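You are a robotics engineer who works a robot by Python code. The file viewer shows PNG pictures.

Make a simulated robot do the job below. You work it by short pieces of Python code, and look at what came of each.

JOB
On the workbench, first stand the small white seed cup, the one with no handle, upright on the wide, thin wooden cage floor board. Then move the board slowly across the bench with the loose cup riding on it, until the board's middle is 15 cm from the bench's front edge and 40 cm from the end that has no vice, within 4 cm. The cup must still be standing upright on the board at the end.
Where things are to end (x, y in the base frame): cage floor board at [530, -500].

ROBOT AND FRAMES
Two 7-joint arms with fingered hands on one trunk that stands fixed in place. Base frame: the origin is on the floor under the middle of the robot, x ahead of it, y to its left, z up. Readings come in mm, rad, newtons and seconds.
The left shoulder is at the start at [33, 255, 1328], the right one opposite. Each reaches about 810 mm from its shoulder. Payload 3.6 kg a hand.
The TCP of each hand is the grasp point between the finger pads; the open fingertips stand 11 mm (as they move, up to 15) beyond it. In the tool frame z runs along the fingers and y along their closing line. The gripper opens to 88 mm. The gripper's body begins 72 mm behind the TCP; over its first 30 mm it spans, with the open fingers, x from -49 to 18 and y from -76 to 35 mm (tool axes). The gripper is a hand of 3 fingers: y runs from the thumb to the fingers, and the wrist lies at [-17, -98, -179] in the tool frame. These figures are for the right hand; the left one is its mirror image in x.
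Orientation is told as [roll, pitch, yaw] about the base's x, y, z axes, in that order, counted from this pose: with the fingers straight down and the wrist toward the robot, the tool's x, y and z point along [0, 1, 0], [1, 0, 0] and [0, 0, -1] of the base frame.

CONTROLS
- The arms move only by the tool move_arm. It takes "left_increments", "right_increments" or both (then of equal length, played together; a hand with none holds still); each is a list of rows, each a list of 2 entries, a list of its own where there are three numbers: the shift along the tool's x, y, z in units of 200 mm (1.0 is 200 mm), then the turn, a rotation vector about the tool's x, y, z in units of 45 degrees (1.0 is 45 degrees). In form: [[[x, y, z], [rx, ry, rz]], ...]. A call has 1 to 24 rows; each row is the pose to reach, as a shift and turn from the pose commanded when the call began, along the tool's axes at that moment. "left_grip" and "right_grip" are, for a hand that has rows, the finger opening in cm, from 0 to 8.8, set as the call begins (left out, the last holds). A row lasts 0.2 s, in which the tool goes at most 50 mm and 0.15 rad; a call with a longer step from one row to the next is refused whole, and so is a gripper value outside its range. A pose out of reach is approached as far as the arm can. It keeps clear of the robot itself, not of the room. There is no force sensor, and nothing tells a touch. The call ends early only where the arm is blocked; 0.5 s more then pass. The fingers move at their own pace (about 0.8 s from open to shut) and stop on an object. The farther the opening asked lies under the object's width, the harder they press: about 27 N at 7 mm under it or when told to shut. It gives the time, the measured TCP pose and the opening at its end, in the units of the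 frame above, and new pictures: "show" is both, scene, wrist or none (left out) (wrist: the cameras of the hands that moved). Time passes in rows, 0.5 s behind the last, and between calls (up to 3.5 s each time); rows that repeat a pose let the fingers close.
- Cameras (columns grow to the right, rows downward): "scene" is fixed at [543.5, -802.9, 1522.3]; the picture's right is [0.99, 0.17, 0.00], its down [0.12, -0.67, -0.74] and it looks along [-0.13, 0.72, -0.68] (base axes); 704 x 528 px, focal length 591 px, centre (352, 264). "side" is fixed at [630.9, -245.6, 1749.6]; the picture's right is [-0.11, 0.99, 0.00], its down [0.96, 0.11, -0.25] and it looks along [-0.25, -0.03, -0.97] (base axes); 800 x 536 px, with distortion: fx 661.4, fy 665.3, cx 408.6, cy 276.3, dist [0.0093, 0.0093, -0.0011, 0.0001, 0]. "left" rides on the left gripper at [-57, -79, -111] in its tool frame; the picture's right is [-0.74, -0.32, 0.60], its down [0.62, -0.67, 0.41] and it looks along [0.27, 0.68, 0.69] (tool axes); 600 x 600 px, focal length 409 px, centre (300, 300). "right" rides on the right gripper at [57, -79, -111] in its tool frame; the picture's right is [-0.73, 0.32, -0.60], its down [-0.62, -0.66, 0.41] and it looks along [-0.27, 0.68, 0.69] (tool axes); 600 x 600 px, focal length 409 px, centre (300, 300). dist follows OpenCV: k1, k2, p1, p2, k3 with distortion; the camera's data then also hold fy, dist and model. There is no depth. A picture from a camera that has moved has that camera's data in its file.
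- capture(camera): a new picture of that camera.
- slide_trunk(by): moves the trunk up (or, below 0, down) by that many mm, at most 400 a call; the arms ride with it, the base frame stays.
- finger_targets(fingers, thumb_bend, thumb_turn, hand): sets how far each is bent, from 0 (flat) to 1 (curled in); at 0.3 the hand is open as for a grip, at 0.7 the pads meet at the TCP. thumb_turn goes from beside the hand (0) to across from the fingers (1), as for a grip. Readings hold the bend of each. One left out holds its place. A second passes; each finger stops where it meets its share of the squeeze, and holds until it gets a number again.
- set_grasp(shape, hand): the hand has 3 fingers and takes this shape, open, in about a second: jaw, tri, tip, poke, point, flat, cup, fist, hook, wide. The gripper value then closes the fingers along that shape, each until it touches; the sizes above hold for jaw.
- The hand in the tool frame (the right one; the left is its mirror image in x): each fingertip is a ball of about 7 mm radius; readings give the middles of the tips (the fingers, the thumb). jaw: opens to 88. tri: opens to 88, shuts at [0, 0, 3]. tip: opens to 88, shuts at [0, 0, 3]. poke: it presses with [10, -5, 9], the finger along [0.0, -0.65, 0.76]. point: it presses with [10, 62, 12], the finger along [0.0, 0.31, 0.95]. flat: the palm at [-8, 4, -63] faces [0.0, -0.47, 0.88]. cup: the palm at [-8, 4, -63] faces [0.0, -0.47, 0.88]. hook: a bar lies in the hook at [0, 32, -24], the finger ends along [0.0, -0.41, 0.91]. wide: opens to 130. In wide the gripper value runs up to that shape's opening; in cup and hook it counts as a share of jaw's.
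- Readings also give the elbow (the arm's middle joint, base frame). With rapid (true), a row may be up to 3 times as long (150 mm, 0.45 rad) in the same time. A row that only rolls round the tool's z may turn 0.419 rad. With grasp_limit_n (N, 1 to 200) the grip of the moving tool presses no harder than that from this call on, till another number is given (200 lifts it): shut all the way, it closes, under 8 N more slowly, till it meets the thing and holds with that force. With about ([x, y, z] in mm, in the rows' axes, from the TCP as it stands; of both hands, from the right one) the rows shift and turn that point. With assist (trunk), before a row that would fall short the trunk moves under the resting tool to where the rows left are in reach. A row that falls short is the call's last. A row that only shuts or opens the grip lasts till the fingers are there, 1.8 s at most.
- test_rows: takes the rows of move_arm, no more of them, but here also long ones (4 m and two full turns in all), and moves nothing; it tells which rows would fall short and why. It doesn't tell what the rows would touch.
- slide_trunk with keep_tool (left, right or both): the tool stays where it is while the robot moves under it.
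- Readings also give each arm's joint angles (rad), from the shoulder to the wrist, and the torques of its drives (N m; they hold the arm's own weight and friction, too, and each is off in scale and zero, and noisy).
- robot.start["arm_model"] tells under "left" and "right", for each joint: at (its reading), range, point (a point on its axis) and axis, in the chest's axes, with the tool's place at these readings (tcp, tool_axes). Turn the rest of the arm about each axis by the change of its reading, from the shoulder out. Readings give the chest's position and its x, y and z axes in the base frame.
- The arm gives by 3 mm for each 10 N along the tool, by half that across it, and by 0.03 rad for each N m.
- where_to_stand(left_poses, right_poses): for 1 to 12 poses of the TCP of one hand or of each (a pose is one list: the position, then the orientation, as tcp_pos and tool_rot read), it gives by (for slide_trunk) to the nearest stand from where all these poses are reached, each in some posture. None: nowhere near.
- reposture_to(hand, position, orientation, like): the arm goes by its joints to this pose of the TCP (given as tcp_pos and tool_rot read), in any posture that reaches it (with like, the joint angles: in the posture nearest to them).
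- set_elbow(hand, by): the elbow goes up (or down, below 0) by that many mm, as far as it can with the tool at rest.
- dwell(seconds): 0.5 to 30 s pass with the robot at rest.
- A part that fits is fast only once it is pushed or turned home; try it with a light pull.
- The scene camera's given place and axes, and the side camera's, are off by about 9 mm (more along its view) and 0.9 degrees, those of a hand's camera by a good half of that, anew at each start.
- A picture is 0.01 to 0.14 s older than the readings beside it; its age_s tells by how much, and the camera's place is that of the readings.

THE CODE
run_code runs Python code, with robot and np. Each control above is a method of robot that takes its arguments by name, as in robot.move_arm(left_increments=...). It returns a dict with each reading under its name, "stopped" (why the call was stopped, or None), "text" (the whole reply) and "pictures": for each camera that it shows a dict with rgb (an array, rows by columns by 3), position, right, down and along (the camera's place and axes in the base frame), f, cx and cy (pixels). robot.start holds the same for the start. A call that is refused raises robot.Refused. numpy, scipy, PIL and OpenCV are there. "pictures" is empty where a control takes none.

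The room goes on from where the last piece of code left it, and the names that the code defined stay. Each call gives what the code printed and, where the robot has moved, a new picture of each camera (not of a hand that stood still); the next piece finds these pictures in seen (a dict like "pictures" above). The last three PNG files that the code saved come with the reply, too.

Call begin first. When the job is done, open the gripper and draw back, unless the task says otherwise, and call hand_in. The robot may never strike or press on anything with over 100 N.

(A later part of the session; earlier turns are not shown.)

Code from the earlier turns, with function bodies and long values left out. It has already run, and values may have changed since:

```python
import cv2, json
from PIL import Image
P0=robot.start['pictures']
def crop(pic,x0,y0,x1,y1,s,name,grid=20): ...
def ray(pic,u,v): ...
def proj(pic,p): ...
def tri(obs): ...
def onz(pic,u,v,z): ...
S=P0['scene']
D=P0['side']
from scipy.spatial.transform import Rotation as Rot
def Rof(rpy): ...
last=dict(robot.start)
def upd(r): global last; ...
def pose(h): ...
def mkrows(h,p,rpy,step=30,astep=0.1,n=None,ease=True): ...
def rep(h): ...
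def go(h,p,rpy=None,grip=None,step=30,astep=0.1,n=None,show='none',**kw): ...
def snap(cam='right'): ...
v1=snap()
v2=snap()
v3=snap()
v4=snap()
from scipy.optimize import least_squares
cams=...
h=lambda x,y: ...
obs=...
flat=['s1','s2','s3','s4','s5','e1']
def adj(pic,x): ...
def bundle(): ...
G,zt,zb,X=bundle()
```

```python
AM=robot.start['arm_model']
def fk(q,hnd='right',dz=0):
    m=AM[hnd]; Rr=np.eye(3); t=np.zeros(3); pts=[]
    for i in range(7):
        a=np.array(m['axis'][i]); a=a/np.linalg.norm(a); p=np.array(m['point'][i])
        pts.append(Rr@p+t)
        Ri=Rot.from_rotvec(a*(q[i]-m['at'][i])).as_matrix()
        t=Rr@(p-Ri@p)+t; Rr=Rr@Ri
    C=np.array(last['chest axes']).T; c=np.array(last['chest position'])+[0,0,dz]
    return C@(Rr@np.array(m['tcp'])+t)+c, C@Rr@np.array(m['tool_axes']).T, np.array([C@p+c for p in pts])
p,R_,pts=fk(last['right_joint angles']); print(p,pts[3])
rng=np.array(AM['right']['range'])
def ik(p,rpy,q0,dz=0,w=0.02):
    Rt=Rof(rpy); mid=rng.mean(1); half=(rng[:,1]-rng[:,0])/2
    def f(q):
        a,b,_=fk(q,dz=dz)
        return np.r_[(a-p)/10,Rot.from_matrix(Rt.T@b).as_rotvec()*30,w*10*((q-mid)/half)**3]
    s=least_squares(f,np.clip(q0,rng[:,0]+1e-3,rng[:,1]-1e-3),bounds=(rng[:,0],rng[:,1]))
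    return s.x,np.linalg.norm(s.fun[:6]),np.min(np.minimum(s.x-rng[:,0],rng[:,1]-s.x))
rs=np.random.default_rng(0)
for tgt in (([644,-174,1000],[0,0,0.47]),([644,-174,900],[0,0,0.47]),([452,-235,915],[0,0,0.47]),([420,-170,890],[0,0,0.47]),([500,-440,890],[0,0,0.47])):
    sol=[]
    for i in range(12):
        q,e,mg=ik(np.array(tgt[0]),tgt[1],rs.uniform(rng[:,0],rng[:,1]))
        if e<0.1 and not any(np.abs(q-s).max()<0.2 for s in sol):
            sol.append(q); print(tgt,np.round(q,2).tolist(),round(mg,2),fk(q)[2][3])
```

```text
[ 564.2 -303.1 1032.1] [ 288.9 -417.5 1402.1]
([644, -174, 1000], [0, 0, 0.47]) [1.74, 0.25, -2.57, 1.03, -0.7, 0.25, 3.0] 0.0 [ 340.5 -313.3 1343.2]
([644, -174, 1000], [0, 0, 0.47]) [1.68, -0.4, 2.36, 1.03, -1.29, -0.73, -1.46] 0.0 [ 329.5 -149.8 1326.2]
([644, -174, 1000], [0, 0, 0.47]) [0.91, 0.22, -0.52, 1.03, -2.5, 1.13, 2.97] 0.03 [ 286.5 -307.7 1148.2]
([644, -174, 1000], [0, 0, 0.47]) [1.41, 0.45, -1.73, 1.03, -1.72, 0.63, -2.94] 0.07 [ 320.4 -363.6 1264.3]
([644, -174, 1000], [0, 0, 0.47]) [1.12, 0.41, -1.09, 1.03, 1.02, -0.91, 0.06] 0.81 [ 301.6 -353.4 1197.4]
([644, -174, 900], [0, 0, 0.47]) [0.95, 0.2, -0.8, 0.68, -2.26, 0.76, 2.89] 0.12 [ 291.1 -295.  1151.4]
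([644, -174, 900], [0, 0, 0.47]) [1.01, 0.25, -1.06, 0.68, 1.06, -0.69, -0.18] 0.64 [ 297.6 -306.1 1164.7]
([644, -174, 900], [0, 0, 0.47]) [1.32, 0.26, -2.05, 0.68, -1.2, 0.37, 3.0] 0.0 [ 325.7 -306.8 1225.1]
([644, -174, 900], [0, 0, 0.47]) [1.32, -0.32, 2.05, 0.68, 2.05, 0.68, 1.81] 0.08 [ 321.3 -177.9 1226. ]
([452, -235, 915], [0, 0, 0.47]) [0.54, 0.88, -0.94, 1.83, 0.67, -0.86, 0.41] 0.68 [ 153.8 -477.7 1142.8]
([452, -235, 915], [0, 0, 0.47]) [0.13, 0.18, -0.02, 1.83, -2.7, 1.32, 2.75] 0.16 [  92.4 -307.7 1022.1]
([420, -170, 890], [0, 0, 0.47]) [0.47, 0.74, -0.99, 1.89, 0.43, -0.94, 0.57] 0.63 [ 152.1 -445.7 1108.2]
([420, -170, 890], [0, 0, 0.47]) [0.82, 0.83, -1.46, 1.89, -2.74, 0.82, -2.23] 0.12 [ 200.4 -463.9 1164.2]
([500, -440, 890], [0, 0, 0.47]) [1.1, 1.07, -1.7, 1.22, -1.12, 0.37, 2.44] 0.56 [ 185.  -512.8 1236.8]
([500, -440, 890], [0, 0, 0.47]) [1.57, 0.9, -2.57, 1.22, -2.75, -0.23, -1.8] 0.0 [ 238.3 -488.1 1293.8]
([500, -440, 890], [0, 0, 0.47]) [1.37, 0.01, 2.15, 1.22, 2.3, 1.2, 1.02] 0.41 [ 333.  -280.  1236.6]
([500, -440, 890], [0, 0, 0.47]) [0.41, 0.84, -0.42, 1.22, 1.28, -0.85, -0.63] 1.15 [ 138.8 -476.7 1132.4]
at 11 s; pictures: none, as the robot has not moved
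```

```python
r=upd(robot.set_elbow(hand='right',by=-220)); print(r['text'])
```

```text
time_s: 11.9
left_tcp_pos: [479.2, 173.5, 1191.2]
left_tool_rot: [0.001, 0.0, -0.001]
left_opening: 87.9
left_shape: jaw
left_bend: [0.3, 0.3, 0.97]
left_fingertips: [[-10.2, 50.7, 2.4], [9.7, 51.0, 3.2], [0.2, -51.2, 0.8]]
left_joint angles: [1.258, 0.688, -0.988, 2.084, 0.867, -1.765, 1.096]
left_joint torques: [14.11, 0.27, 4.2, 1.68, -0.2, 0.33, 0.13]
left_elbow: [279.4, 432.8, 1253.3]
right_tcp_pos: [567.6, -304.5, 1030.3]
right_tool_rot: [-0.004, 0.0, 0.756]
right_opening: 87.6
right_shape: jaw
right_bend: [0.3, 0.3, 0.97]
right_fingertips: [[10.5, 51.2, 2.7], [-9.5, 51.4, 2.7], [0.3, -51.2, 0.6]]
right_joint angles: [-1.143, 2.552, 0.367, 1.377, 0.15, 0.34, 1.763]
right_joint torques: [10.32, 2.39, 3.31, -4.66, 0.21, 0.07, -0.01]
right_elbow: [287.6, -417.7, 1402.6]
right hand out of reach, approached as far as the arm can: row 1
trunk travel left (down, up): [-470.0, 288.0]
chest position: [16.7, 0.1, 1324.5]
chest axes: [[0.9993, 0.0, -0.0372], [0.0, 1.0, 0.0002], [0.0372, -0.0002, 0.9993]]
at 12 s; pictures: scene, side
```

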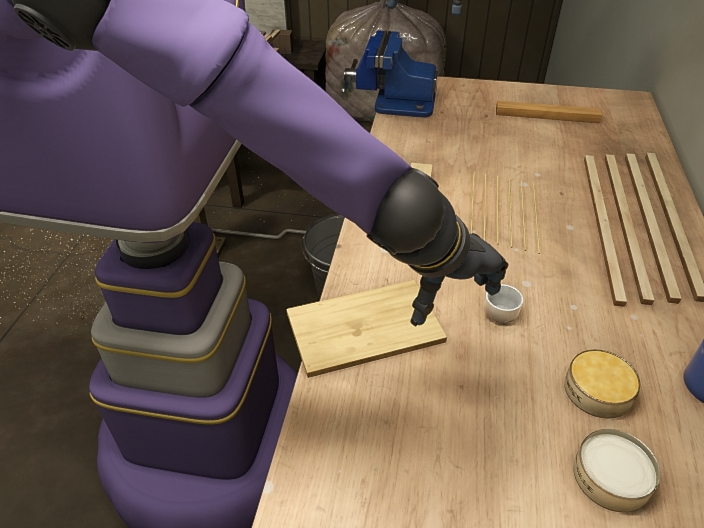

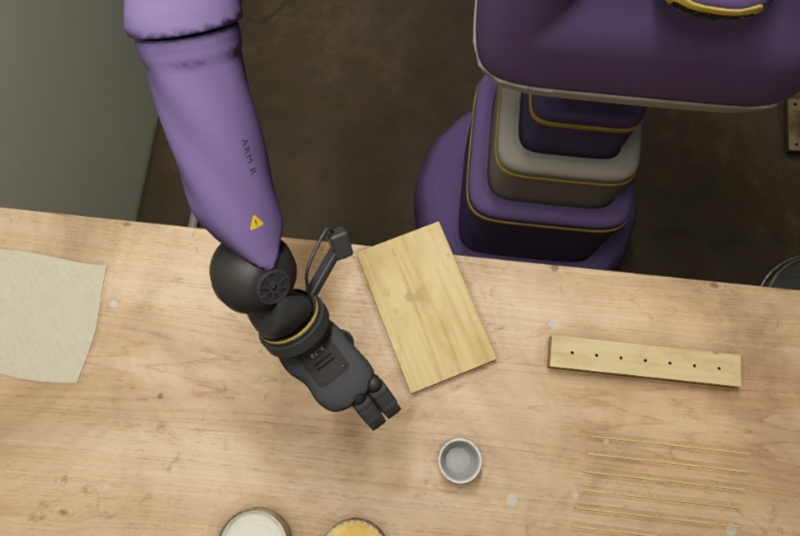

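```python
qa=np.array(last['right_joint angles'])
for tp in ([500,-330,1100],[520,-400,1080],[450,-380,1100]):
    qb,e,mg=ik(np.array(tp),[0,0,0.47],np.array([0.8,0.9,-1.0,1.6,0.9,-0.9,0.3]))
    print(tp,np.round(qb,2).tolist(),e,mg)
    for s in np.linspace(0,1,9):
        p,R_,pts=fk(qa+(qb-qa)*s); print('  ',p,pts[3],pts[5],np.round(R_[:,2],2).tolist())
print(robot.test_rows(right_increments=mkrows('right',[480,-380,1110],[0,0,0.6]))['text'])
```

```text
[500, -330, 1100] [1.07, 1.16, -1.05, 1.83, 1.29, -1.01, 0.16] 0.00010907660565356274 0.6836056261972747
   [ 564.5 -303.  1031.9] [ 288.9 -417.7 1401.5] [ 503.6 -382.  1210.6] [0.01, -0.0, -1.0]
   [ 591.2 -435.4 1121.5] [ 231.  -464.5 1445. ] [ 470.1 -473.5 1282. ] [0.25, -0.14, -0.96]
   [ 568.3 -551.5 1182.8] [ 165.3 -504.  1458.3] [ 416.3 -544.1 1319.6] [0.37, -0.28, -0.89]
   [ 520.5 -631.9 1196.8] [ 106.3 -534.5 1441.7] [ 363.9 -587.8 1320.9] [0.36, -0.37, -0.86]
   [ 479.  -660.9 1166.9] [  66.5 -554.9 1401.9] [ 331.9 -601.3 1296. ] [0.29, -0.36, -0.89]
   [ 464.5 -632.7 1117.6] [  54.1 -564.5 1350.8] [ 329.4 -584.2 1263.4] [0.22, -0.25, -0.94]
   [ 476.3 -554.3 1079.9] [  70.8 -563.2 1302.3] [ 353.1 -539.1 1242.6] [0.14, -0.11, -0.98]
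   [ 495.5 -444.8 1074.1] [ 112.1 -551.2 1269.9] [ 389.4 -471.6 1247. ] [0.06, -0.01, -1.0]
   [ 500. -330. 1100.] [ 167.5 -529.3 1262.9] [ 420.3 -389.2 1278.9] [-0.0, 0.0, -1.0]
[520, -400, 1080] [0.95, 1.16, -0.91, 1.6, 1.42, -0.98, -0.15] 0.00011260344472449503 0.916420813479291
   [ 564.5 -303.  1031.9] [ 288.9 -417.7 1401.5] [ 503.6 -382.  1210.6] [0.01, -0.0, -1.0]
   [ 599.3 -438.8 1125.2] [ 233.  -464.3 1442.2] [ 474.8 -475.6 1283.4] [0.28, -0.15, -0.95]
   [ 580.1 -563.9 1193. ] [ 169.8 -503.5 1454.8] [ 424.1 -550.9 1324.8] [0.39, -0.32, -0.86]
   [ 529.7 -657.7 1212.9] [ 112.2 -533.9 1439.2] [ 371.7 -602.5 1330.6] [0.37, -0.44, -0.82]
   [ 480.6 -702.7 1184.3] [  72.  -554.4 1401.2] [ 336.3 -626.9 1308. ] [0.28, -0.45, -0.85]
   [ 458.3 -690.2 1128.8] [  56.9 -564.3 1351.1] [ 329.4 -622.7 1272.7] [0.18, -0.36, -0.92]
   [ 468.5 -624.2 1078.7] [  69.6 -563.3 1301.5] [ 351.8 -590.9 1243.5] [0.1, -0.2, -0.97]
   [ 496.8 -520.  1060. ] [ 106.6 -551.6 1264.8] [ 394.2 -534.7 1236.4] [0.04, -0.07, -1.0]
   [ 520. -400. 1080.] [ 159.7 -529.9 1250.5] [ 440.3 -459.2 1258.9] [-0.0, 0.0, -1.0]
[450, -380, 1100] [0.81, 1.38, -0.83, 1.94, 1.4, -0.93, 0.05] 0.00017877993040662363 0.5723184930810032
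   [ 564.5 -303.  1031.9] [ 288.9 -417.7 1401.5] [ 503.6 -382.  1210.6] [0.01, -0.0, -1.0]
   [ 589.7 -410.6 1110.5] [ 239.6 -457.8 1442.3] [ 474.8 -456.2 1273.6] [0.24, -0.12, -0.96]
   [ 576.5 -508.8 1169.3] [ 182.7 -492.8 1460.6] [ 430.4 -515.1 1312.4] [0.35, -0.25, -0.9]
   [ 538.7 -583.1 1194. ] [ 127.8 -521.7 1455.7] [ 383.9 -554.8 1324.9] [0.36, -0.35, -0.87]
   [ 496.2 -620.4 1182.9] [  83.8 -543.6 1430.5] [ 347.9 -572.8 1315.6] [0.3, -0.37, -0.88]
   [ 466.2 -613.  1148.7] [  57.6 -558.1 1391.7] [ 330.3 -568.3 1295.1] [0.22, -0.31, -0.93]
   [ 454.6 -562.  1112.6] [  53.  -564.8 1347.7] [ 332.5 -542.5 1275.7] [0.14, -0.19, -0.97]
   [ 454.2 -478.3 1093.8] [  70.1 -563.7 1307.9] [ 349.2 -498.  1268.3] [0.06, -0.07, -1.0]
   [ 450. -380. 1100.] [ 104.9 -554.8 1280.8] [ 370.3 -439.2 1278.9] [-0.0, 0.0, -1.0]
every row is in reach
right fingertips at the last pose, as now bent (base frame): [[515.0, -344.0, 1105.0], [526.0, -360.0, 1105.0], [437.0, -410.0, 1107.0]]
at 12 s; pictures: scene, side
```

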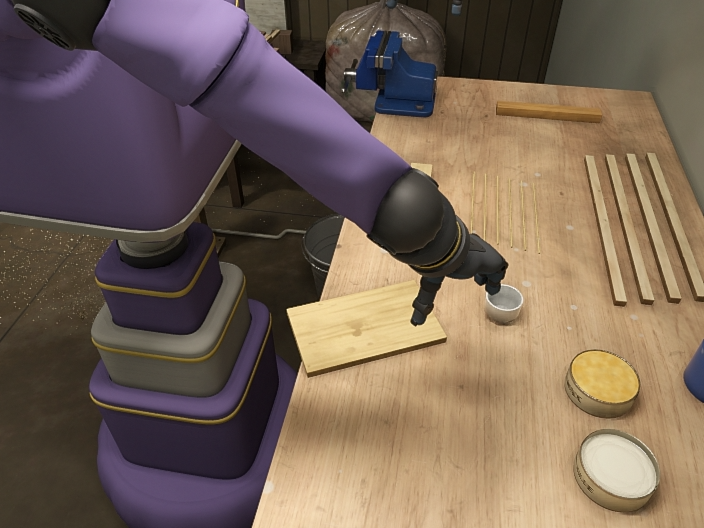

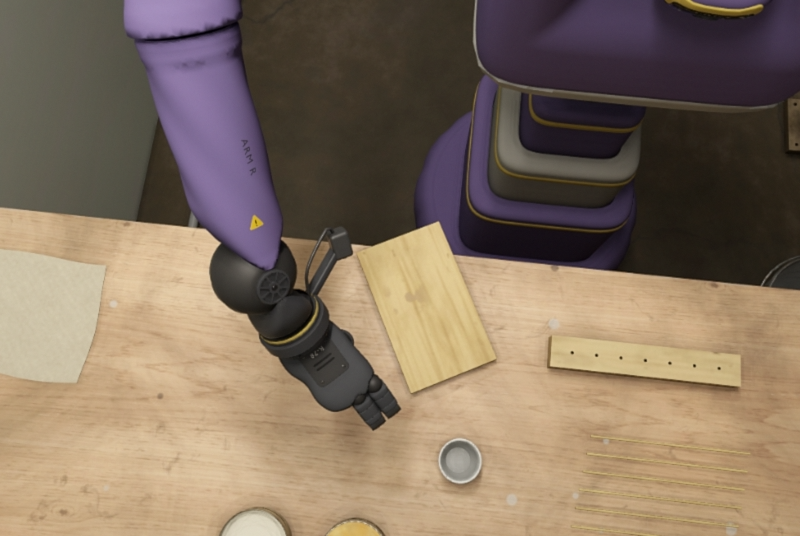

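```python
go('right',[460,-390,1110],[0,0,0.55])
print(last['right_joint angles'])
qb,e,mg=ik(np.array([470,-360,1100]),[0,0,0.47],np.array([0.8,1.2,-0.9,1.9,1.3,-0.9,0.1]))
qa=np.array(last['right_joint angles'])
path=np.array([fk(qa+(qb-qa)*s)[0] for s in np.linspace(0,1,11)]); print(path.min(0),path.max(0))
try:
    r=upd(robot.reposture_to(hand='right',position=[470,-360,1100],orientation=[0,0,0.47],like=list(map(float,qb)))); rep('right'); print(last['right_joint angles'])
except robot.Refused as e: print('refused',e)
```

```text
right [ 459.8 -391.8 1106.8] [0.002, -0.002, 0.549] open 87.6 elbow [175.8, -476.1, 1489.4] stopped None t 13.8
[-0.546, 2.353, -0.091, 1.866, 0.133, 0.225, 1.806]
[ 457.1 -550.  1092.6] [ 480.3 -360.  1165.7]
right [ 470.2 -360.3 1099.8] [0.002, 0.002, 0.473] open 87.6 elbow [128.2, -546.6, 1274.2] stopped None t 17.8
[0.93, 1.29, -0.925, 1.915, 1.34, -0.979, 0.106]
at 18 s; pictures: scene, right, side
```

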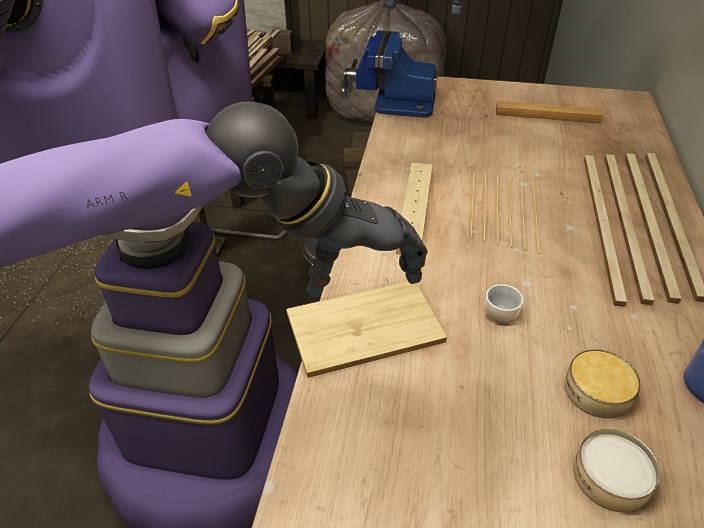

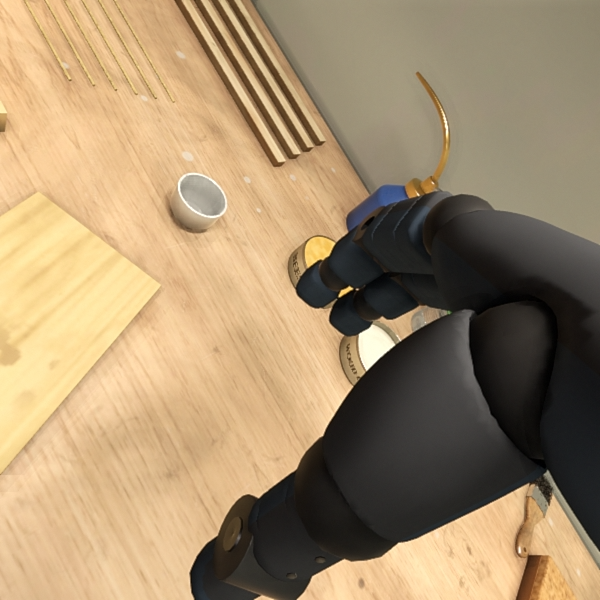

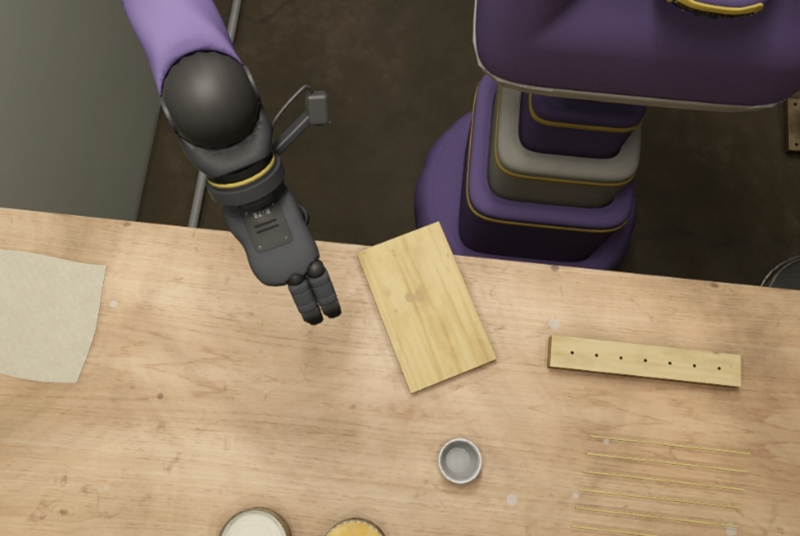

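```python
v5=seen['right']
YW=0.35
print(robot.test_rows(right_increments=mkrows('right',[644,-174,975],[0,0,YW]))['text'])
go('right',[644,-174,975],[0,0,YW]); print(last['right_joint angles'])
v6=snap(); s6=snap('scene'); d6=snap('side')
def cal(pic,k): return adj(pic,G[k])
def draw(pic,k,ptsets,box,s,name):
    x0,y0,x1,y1=box
    im=cv2.resize(pic['rgb'][y0:y1,x0:x1],None,fx=s,fy=s,interpolation=cv2.INTER_CUBIC).copy()
    c=cal(pic,k) if k else pic
    for pts,col in ptsets:
        for p in pts:
            u=proj(c,p); cv2.circle(im,(int((u[0]-x0+0.5)*s),int((u[1]-y0+0.5)*s)),2,col,-1)
    Image.fromarray(im).save(name)
def circ(c,r,n=24): return [np.array(c)+r*np.array([np.cos(a),np.sin(a),0]) for a in np.arange(n)*2*np.pi/n]
def tips():
    p,R_=pose('right'); return [p+R_@np.array(t) for t in last['right_fingertips']]
sets=[(circ(X['rim'],27),(255,0,0)),(tips(),(0,255,0))]
draw(v6,'R',sets,(100,200,450,600),2.5,'a.png'); draw(s6,'S',sets,(420,170,600,350),5,'b.png'); draw(d6,'D',sets,(360,360,560,536),5,'c.png')
```

```text
every row is in reach
right fingertips at the last pose, as now bent (base frame): [[689.0, -148.0, 973.0], [696.0, -166.0, 973.0], [597.0, -192.0, 974.0]]
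right [ 645.8 -173.9  977.2] [-0.001, -0.002, 0.348] open 87.6 elbow [296.0, -347.5, 1184.8] stopped None t 21.0
[1.061, 0.393, -1.073, 1.052, 0.857, -0.901, 0.251]
at 21 s; pictures: scene, right, side, a.png, b.png, c.png
```

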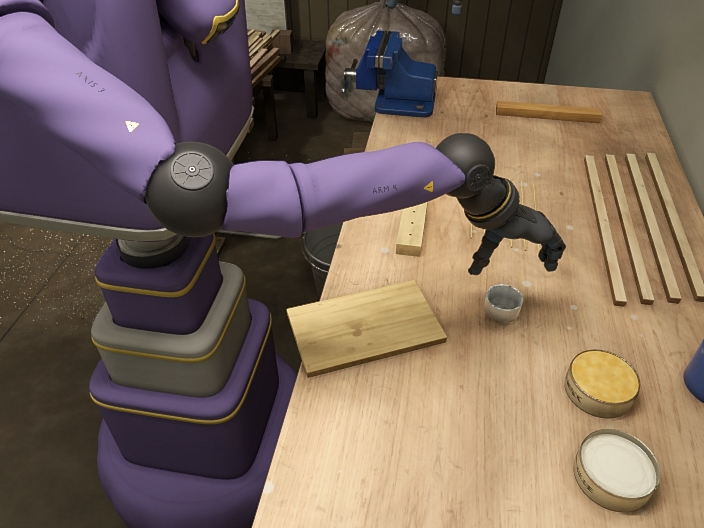

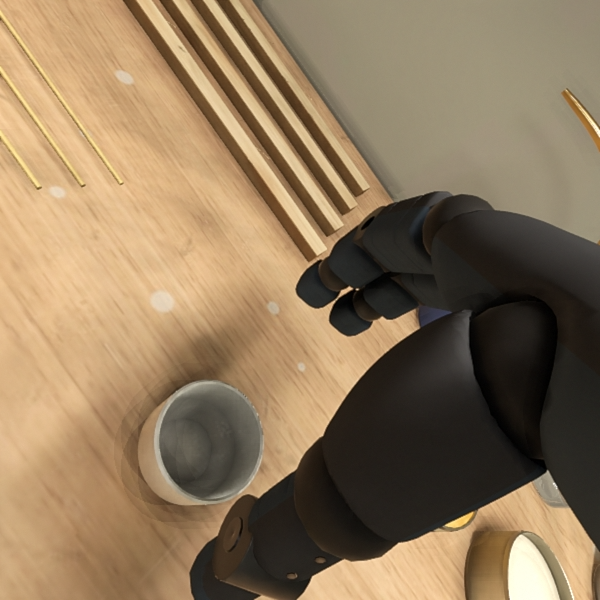

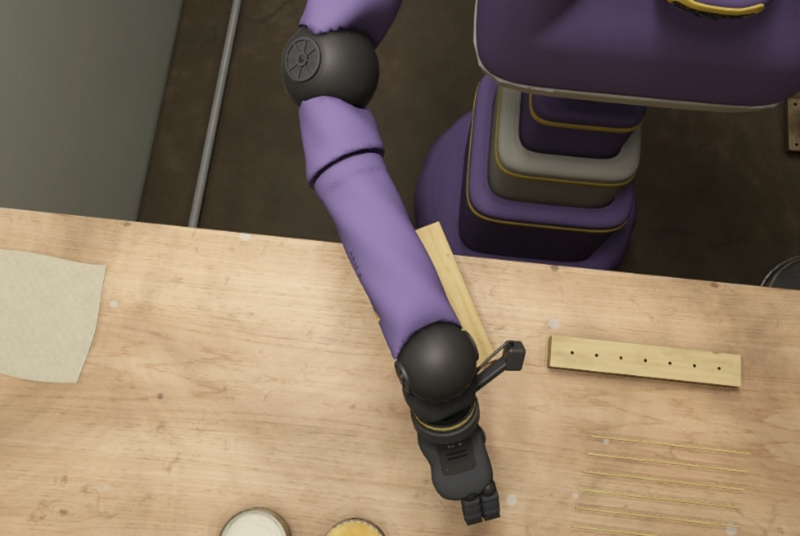

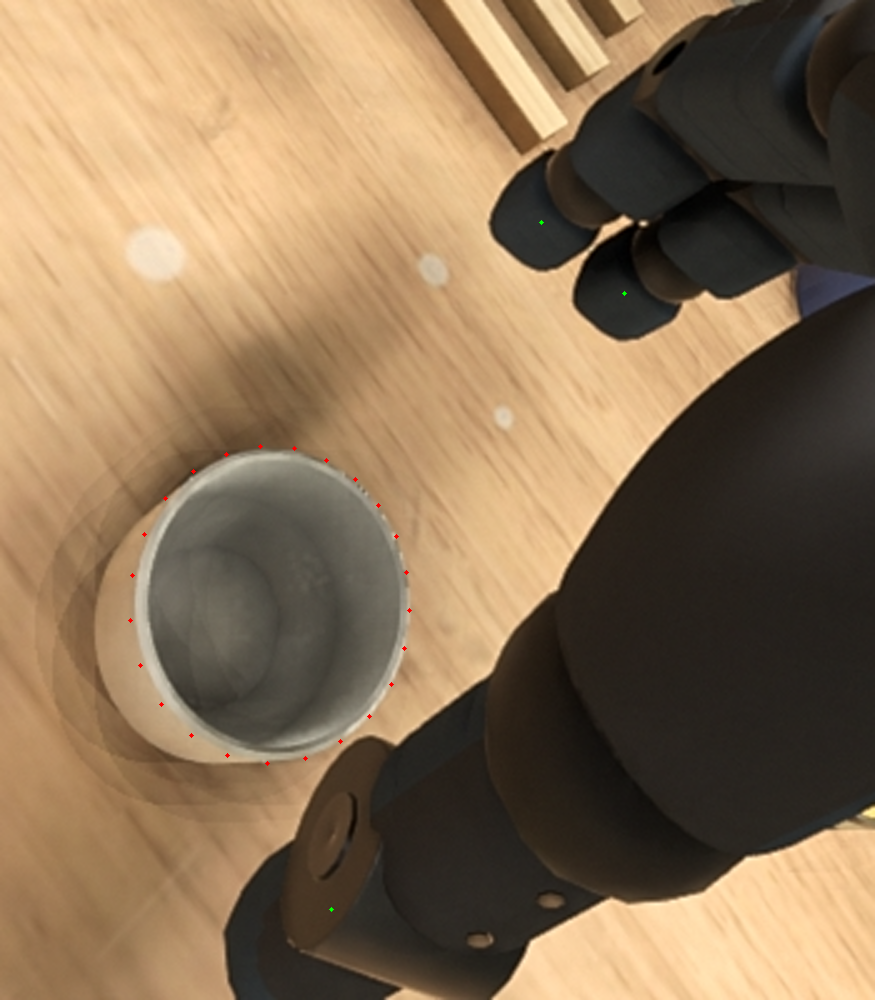

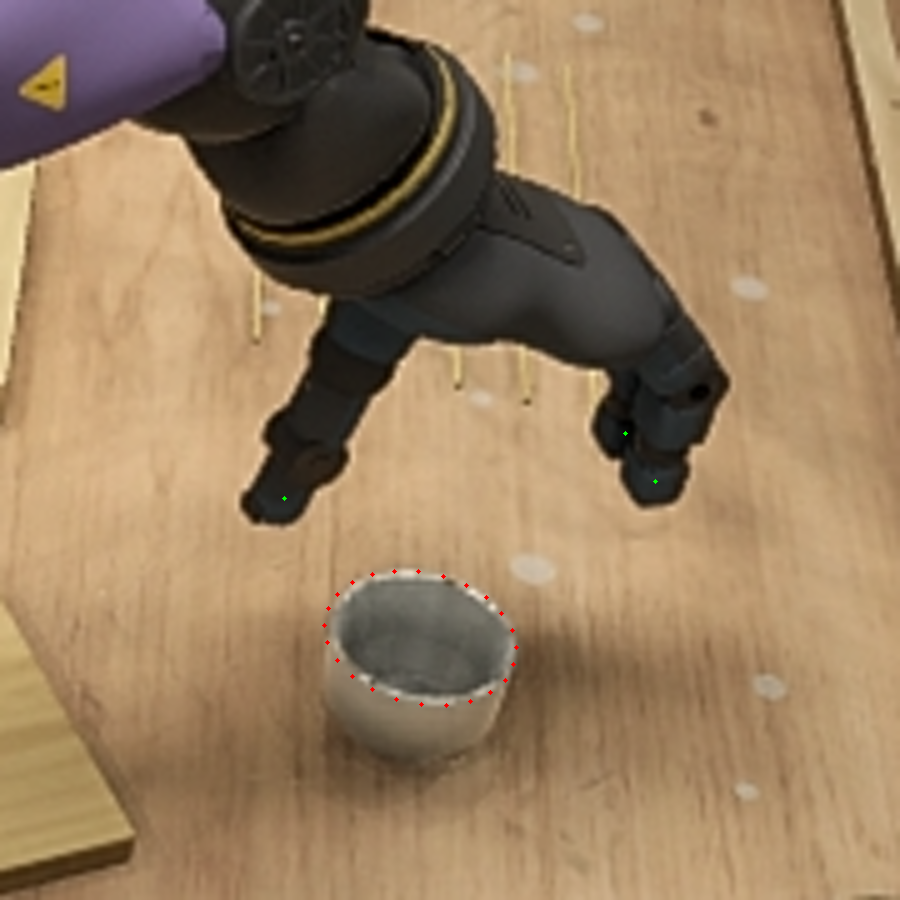

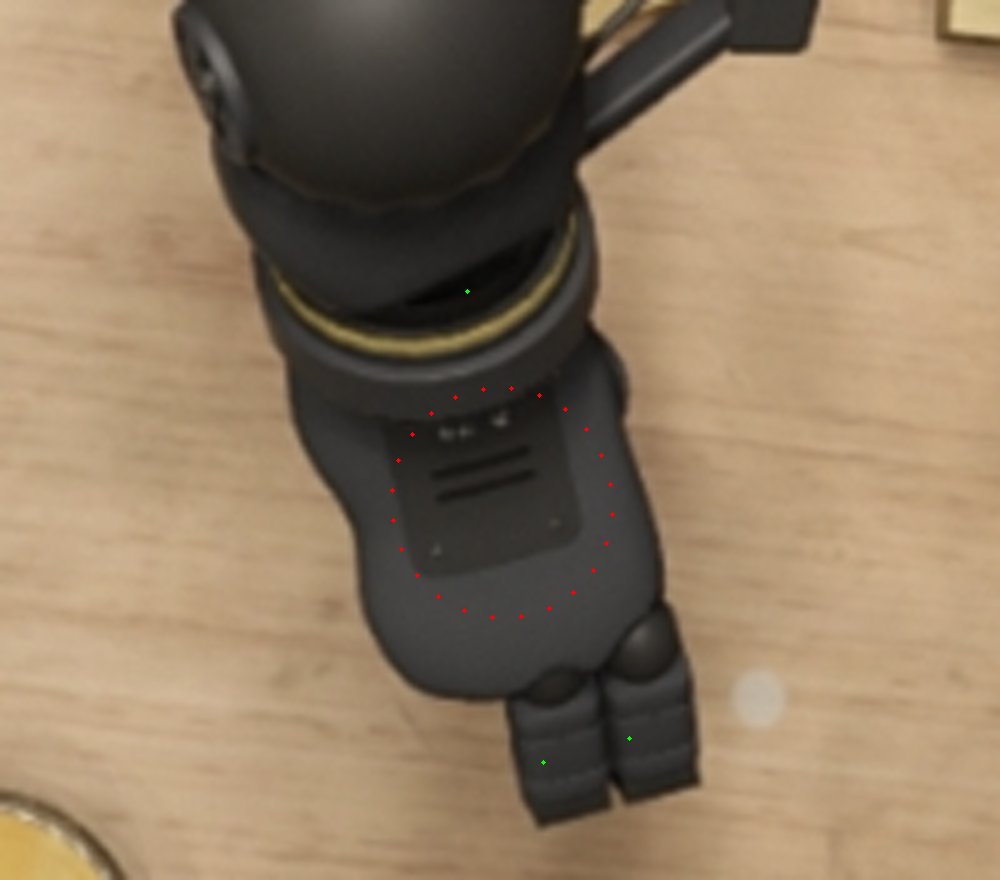

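```python
go('right',[644,-174,935],[0,0,YW],step=15)
go('right',[644,-174,904],[0,0,YW],step=10)
v7=snap(); s7=snap('scene')
sets=[(circ(X['rim'],26.5),(255,0,0)),(tips(),(0,255,0))]
draw(s7,'S',sets,(420,190,600,370),5,'b.png')
```

```text
right [ 645.4 -173.   935.7] [-0.001, -0.001, 0.348] open 87.6 elbow [292.9, -330.8, 1170.8] stopped None t 22.3
right [ 642.7 -175.3  902.3] [-0.003, -0.003, 0.349] open 87.6 elbow [288.4, -319.3, 1164.5] stopped None t 24.3
at 24 s; pictures: scene, right, side, b.png
```

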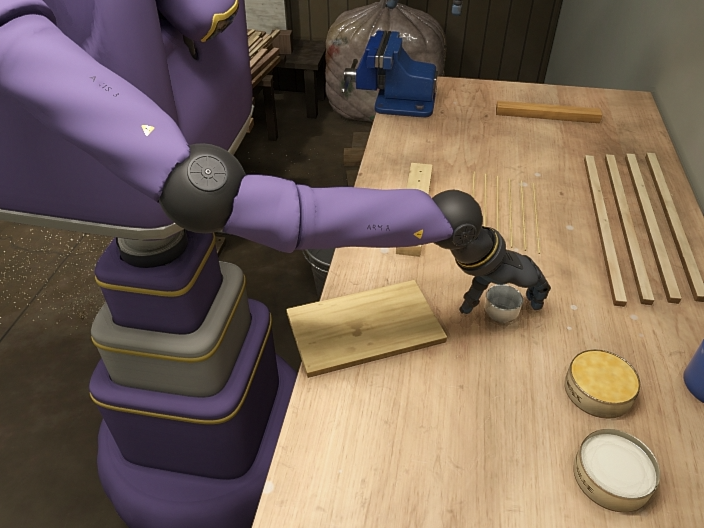

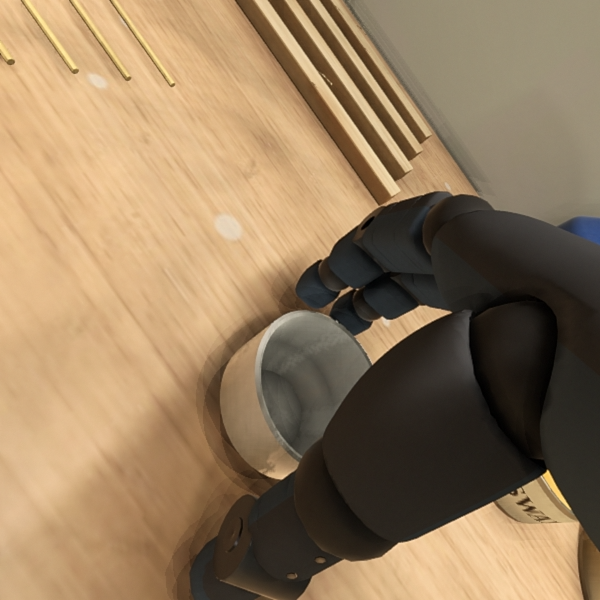

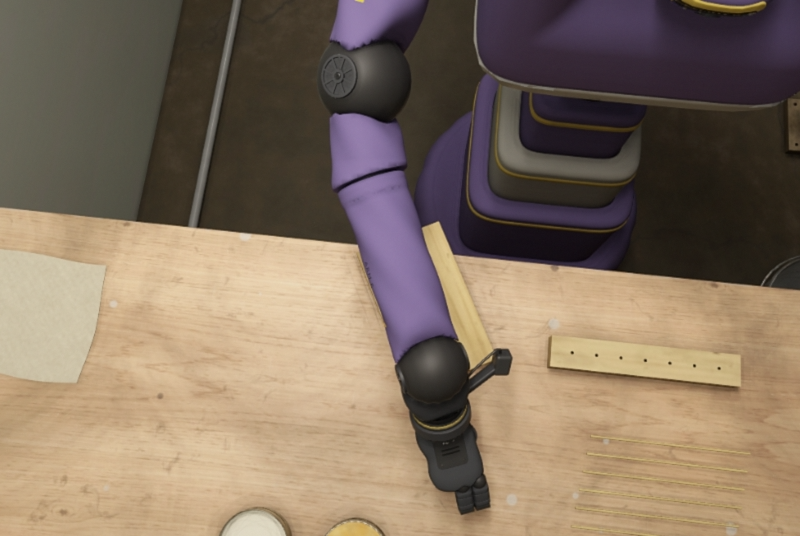

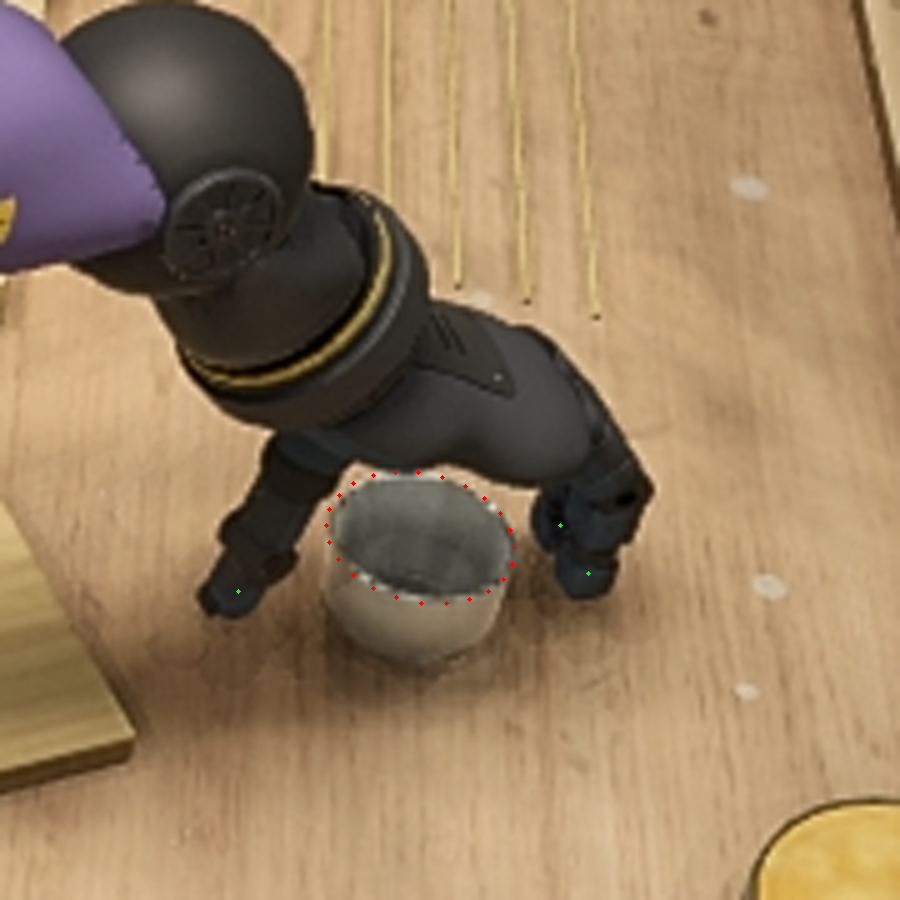

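```python
go('right',[644,-174,905.5],[0,0,YW],n=3)
Z=[[0,0,0],[0,0,0]]
r=upd(robot.move_arm(right_increments=[Z]*3,right_grip=6.6,grasp_limit_n=7)); rep('right'); print(last['right_fingertips'])
r=upd(robot.move_arm(right_increments=[Z]*8,right_grip=0,grasp_limit_n=7)); rep('right'); print(last['right_fingertips'],last['right_bend'])
v8=snap(); s8=snap('scene')
sets=[(circ(X['rim'],26.5),(255,0,0)),(tips(),(0,255,0))]
draw(s8,'S',sets,(420,190,600,370),5,'b.png')
```

```text
right [ 644.1 -174.7  905.7] [0.001, 0.008, 0.348] open 87.6 elbow [294.0, -317.7, 1164.3] stopped None t 25.3
right [ 642.8 -175.1  905.6] [-0.001, 0.008, 0.348] open 67.2 elbow [294.0, -317.7, 1164.3] stopped None t 26.7
[[10.2, 39.9, 3.3], [-9.6, 40.4, 3.6], [0.7, -41.6, 3.3]]
right [ 642.9 -175.1  905.5] [-0.001, 0.008, 0.348] open 43.0 elbow [294.0, -317.7, 1164.3] stopped None t 29.5
[[9.7, 28.3, 4.4], [-10.2, 28.2, 3.7], [-0.4, -32.6, 3.0]] [0.51, 0.49, 1.0]
at 30 s; pictures: scene, right, side, b.png
```

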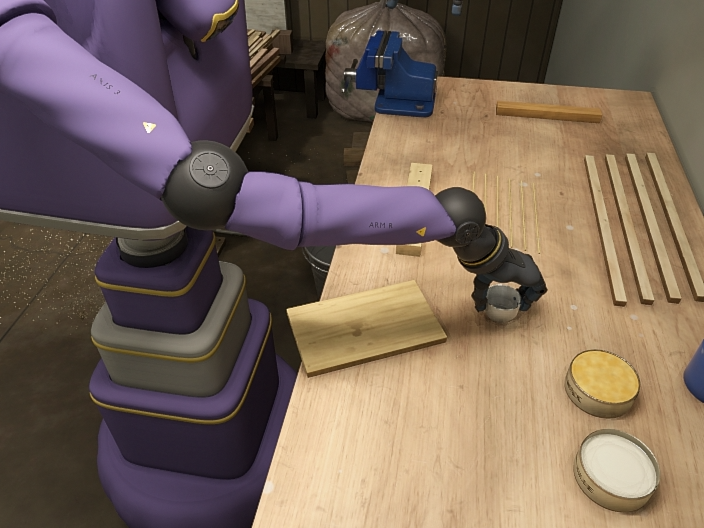

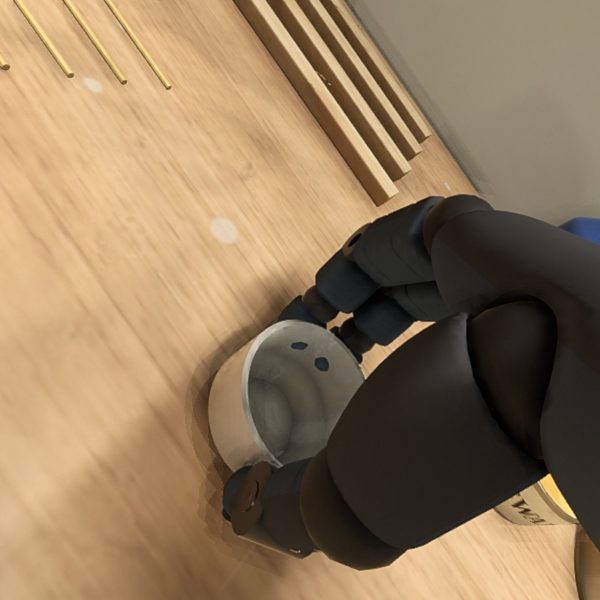

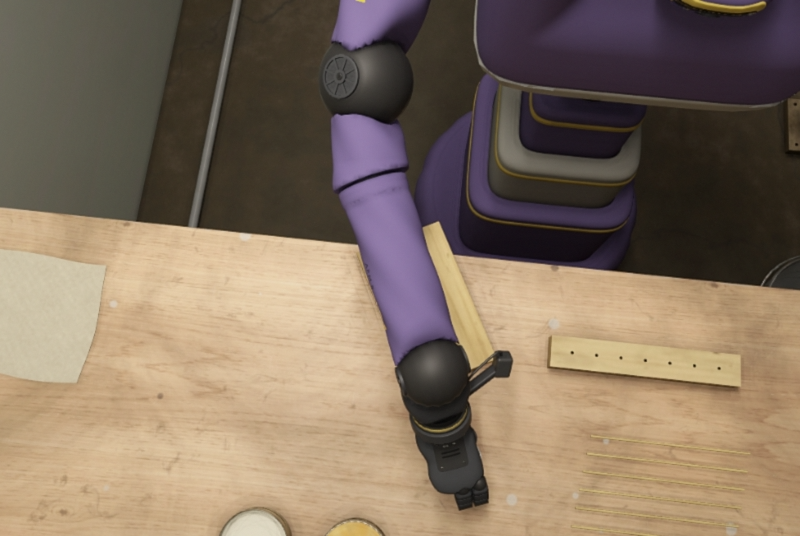

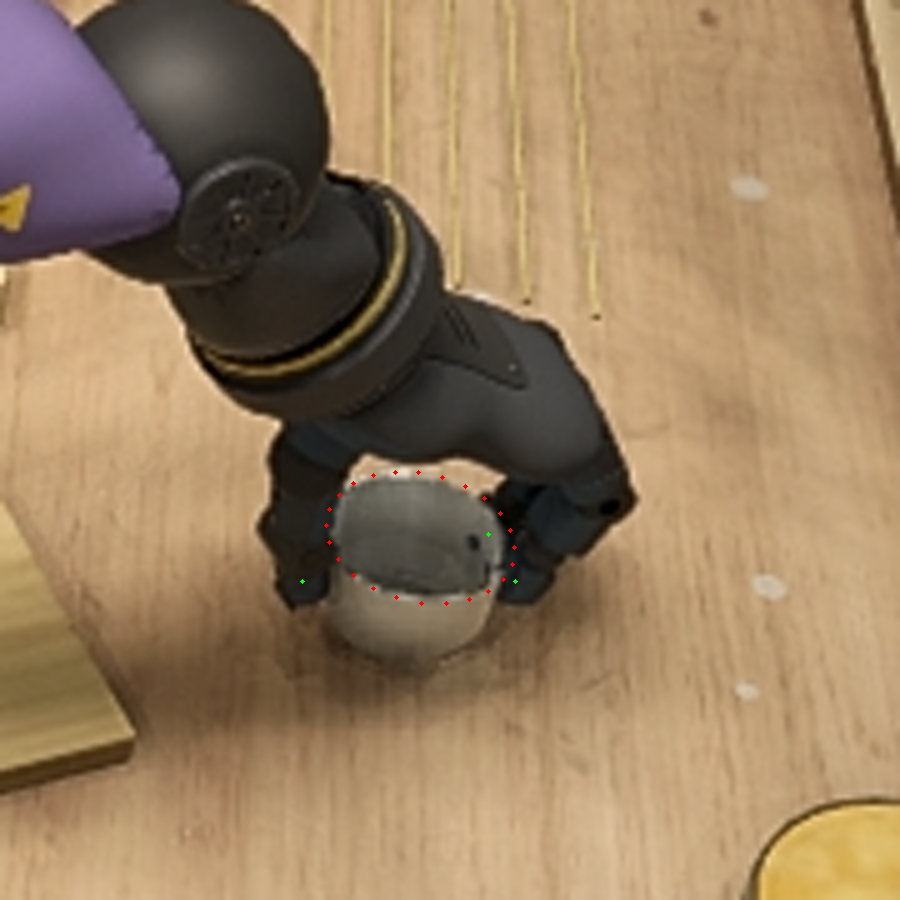

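```python
pg,Rg=pose('right')
def rel(d,n,h='right',**kw):
    # shift by d (base frame) from the commanded pose, orientation kept
    _,Ra=pose(h); dl=Ra.T@np.array(d,float)
    t=np.arange(1,n+1)/n; t=0.5*t+0.5*(0.5-0.5*np.cos(np.pi*t))
    r=upd(robot.move_arm(**{h+'_increments':[[list(map(float,dl*s/200)),[0,0,0]] for s in t]},**kw)); rep(h); return r
rel([0,0,50],8); print(last['right_fingertips'])
v9=snap(); s9=snap('scene')
dp=pose('right')[0]-pg
sets=[(circ(X['rim']+dp,26.5),(255,0,0)),(tips(),(0,255,0))]
draw(s9,'S',sets,(420,170,600,350),5,'b.png'); draw(v9,'R',sets,(150,250,450,600),2.5,'a.png')
```

```text
right [ 641.2 -174.   955.5] [0.001, 0.008, 0.348] open 42.3 elbow [292.2, -341.5, 1179.2] stopped None t 31.6
[[10.2, 27.4, 4.0], [-10.6, 27.7, 4.4], [-0.4, -32.6, 3.0]]
at 32 s; pictures: scene, right, side, b.png, a.png
```

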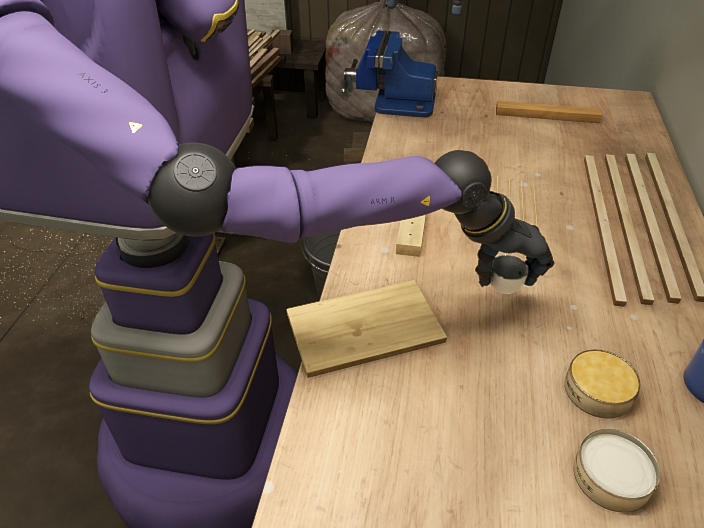

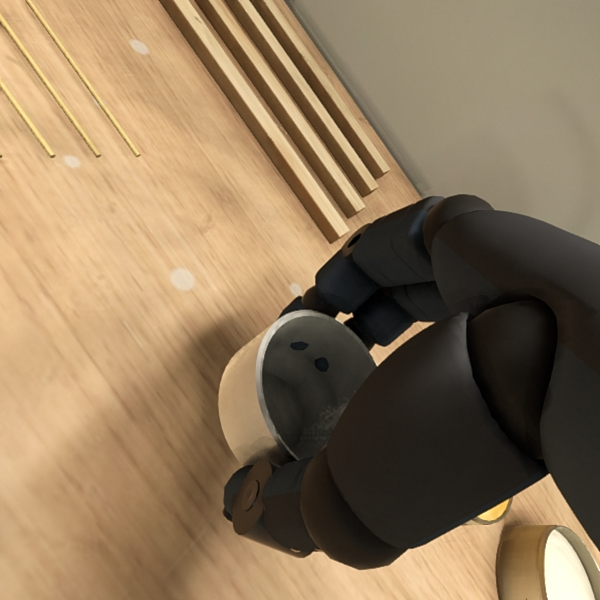

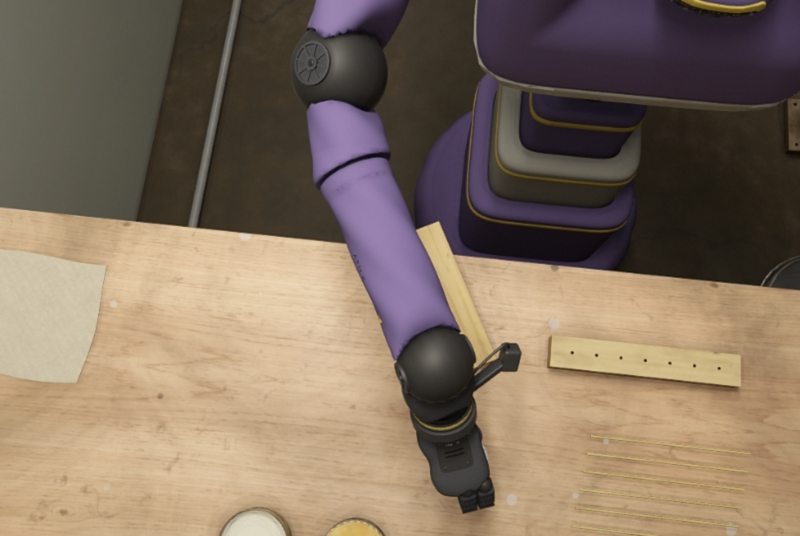

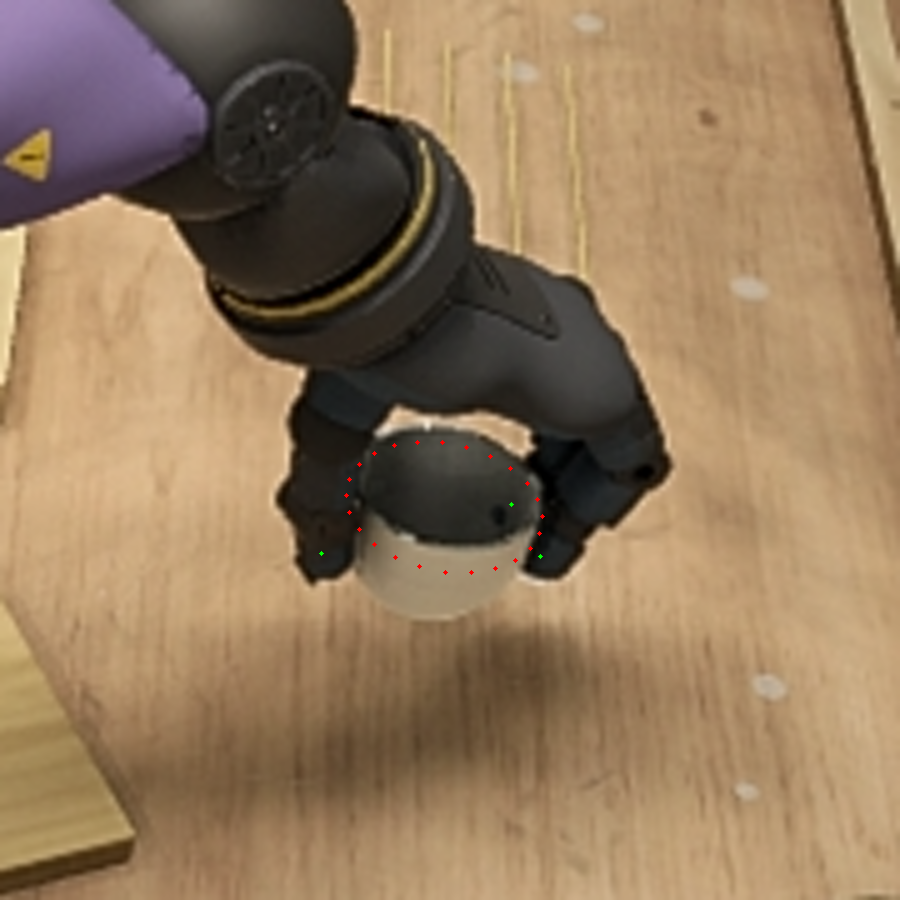

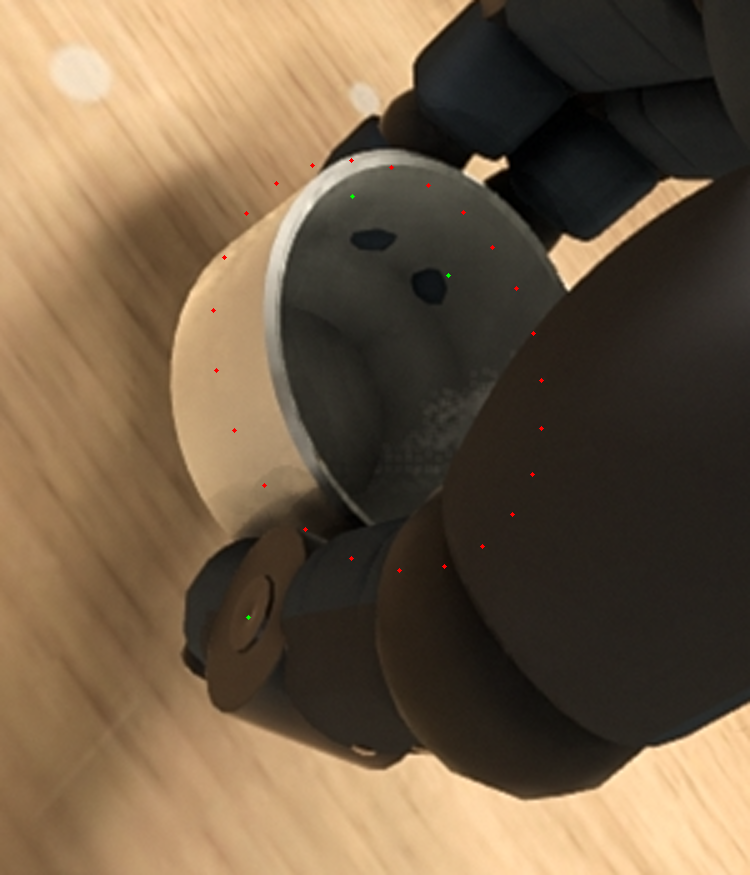

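```python
def fitrim(obsl,c0,r=26.4):
    def circle(x,n=360):
        Rr=Rot.from_rotvec([x[3],x[4],0]).as_matrix(); a=np.arange(n)*2*np.pi/n
        return x[:3]+(Rr@np.array([r*np.cos(a),r*np.sin(a),0*a])).T
    def res(x):
        C=circle(x); out=[]
        for cam,pts in obsl:
            U=np.array([proj(cam,p) for p in C]); V=np.roll(U,-1,0)-U
            for q in pts:
                t=np.clip(((q-U)*V).sum(1)/(V*V).sum(1),0,1); d=q-(U+t[:,None]*V); i=np.argmin((d*d).sum(1))
                out.append((V[i,0]*d[i,1]-V[i,1]*d[i,0])/np.linalg.norm(V[i]))
        return np.array(out)
    s=least_squares(res,np.r_[c0,0,0],x_scale=[1,1,1,.03,.03])
    n=Rot.from_rotvec([s.x[3],s.x[4],0]).as_matrix()[:,2]
    print('rim',s.x[:3],'tilt deg',np.degrees(s.x[3:]),'rms',np.sqrt(np.mean(s.fun**2)))
    return s.x[:3],n,circle(s.x,36)
def un(pts,x0,y0,s): return [np.array([x0+x/s-0.5,y0+y/s-0.5]) for x,y in pts]
c,n,C=fitrim([(cal(v9,'R'),un([(264,310),(270,260),(290,208),(330,168),(385,150),(440,160),(490,188),(535,235),(565,288),(270,370),(290,440),(320,490)],150,250,2.5)),
 (cal(s9,'S'),un([(357,485),(380,433),(430,424),(480,432),(525,462),(541,500),(520,535),(470,549),(420,546),(375,522)],420,170,5))],X['rim']+dp)
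print(c-pose('right')[0])
sets=[(C,(255,0,0)),(circ(c-35*n,16),(0,0,255))]
draw(s9,'S',sets,(460,230,560,320),8,'b.png'); draw(v9,'R',sets,(150,250,450,600),2.5,'a.png')
```

```text
rim [ 641.3 -175.1  973.7] tilt deg [-0.   1.3] rms 0.4991317664428108
[ 0.1 -1.1 18.2]
at 32 s; pictures: b.png, a.png
```

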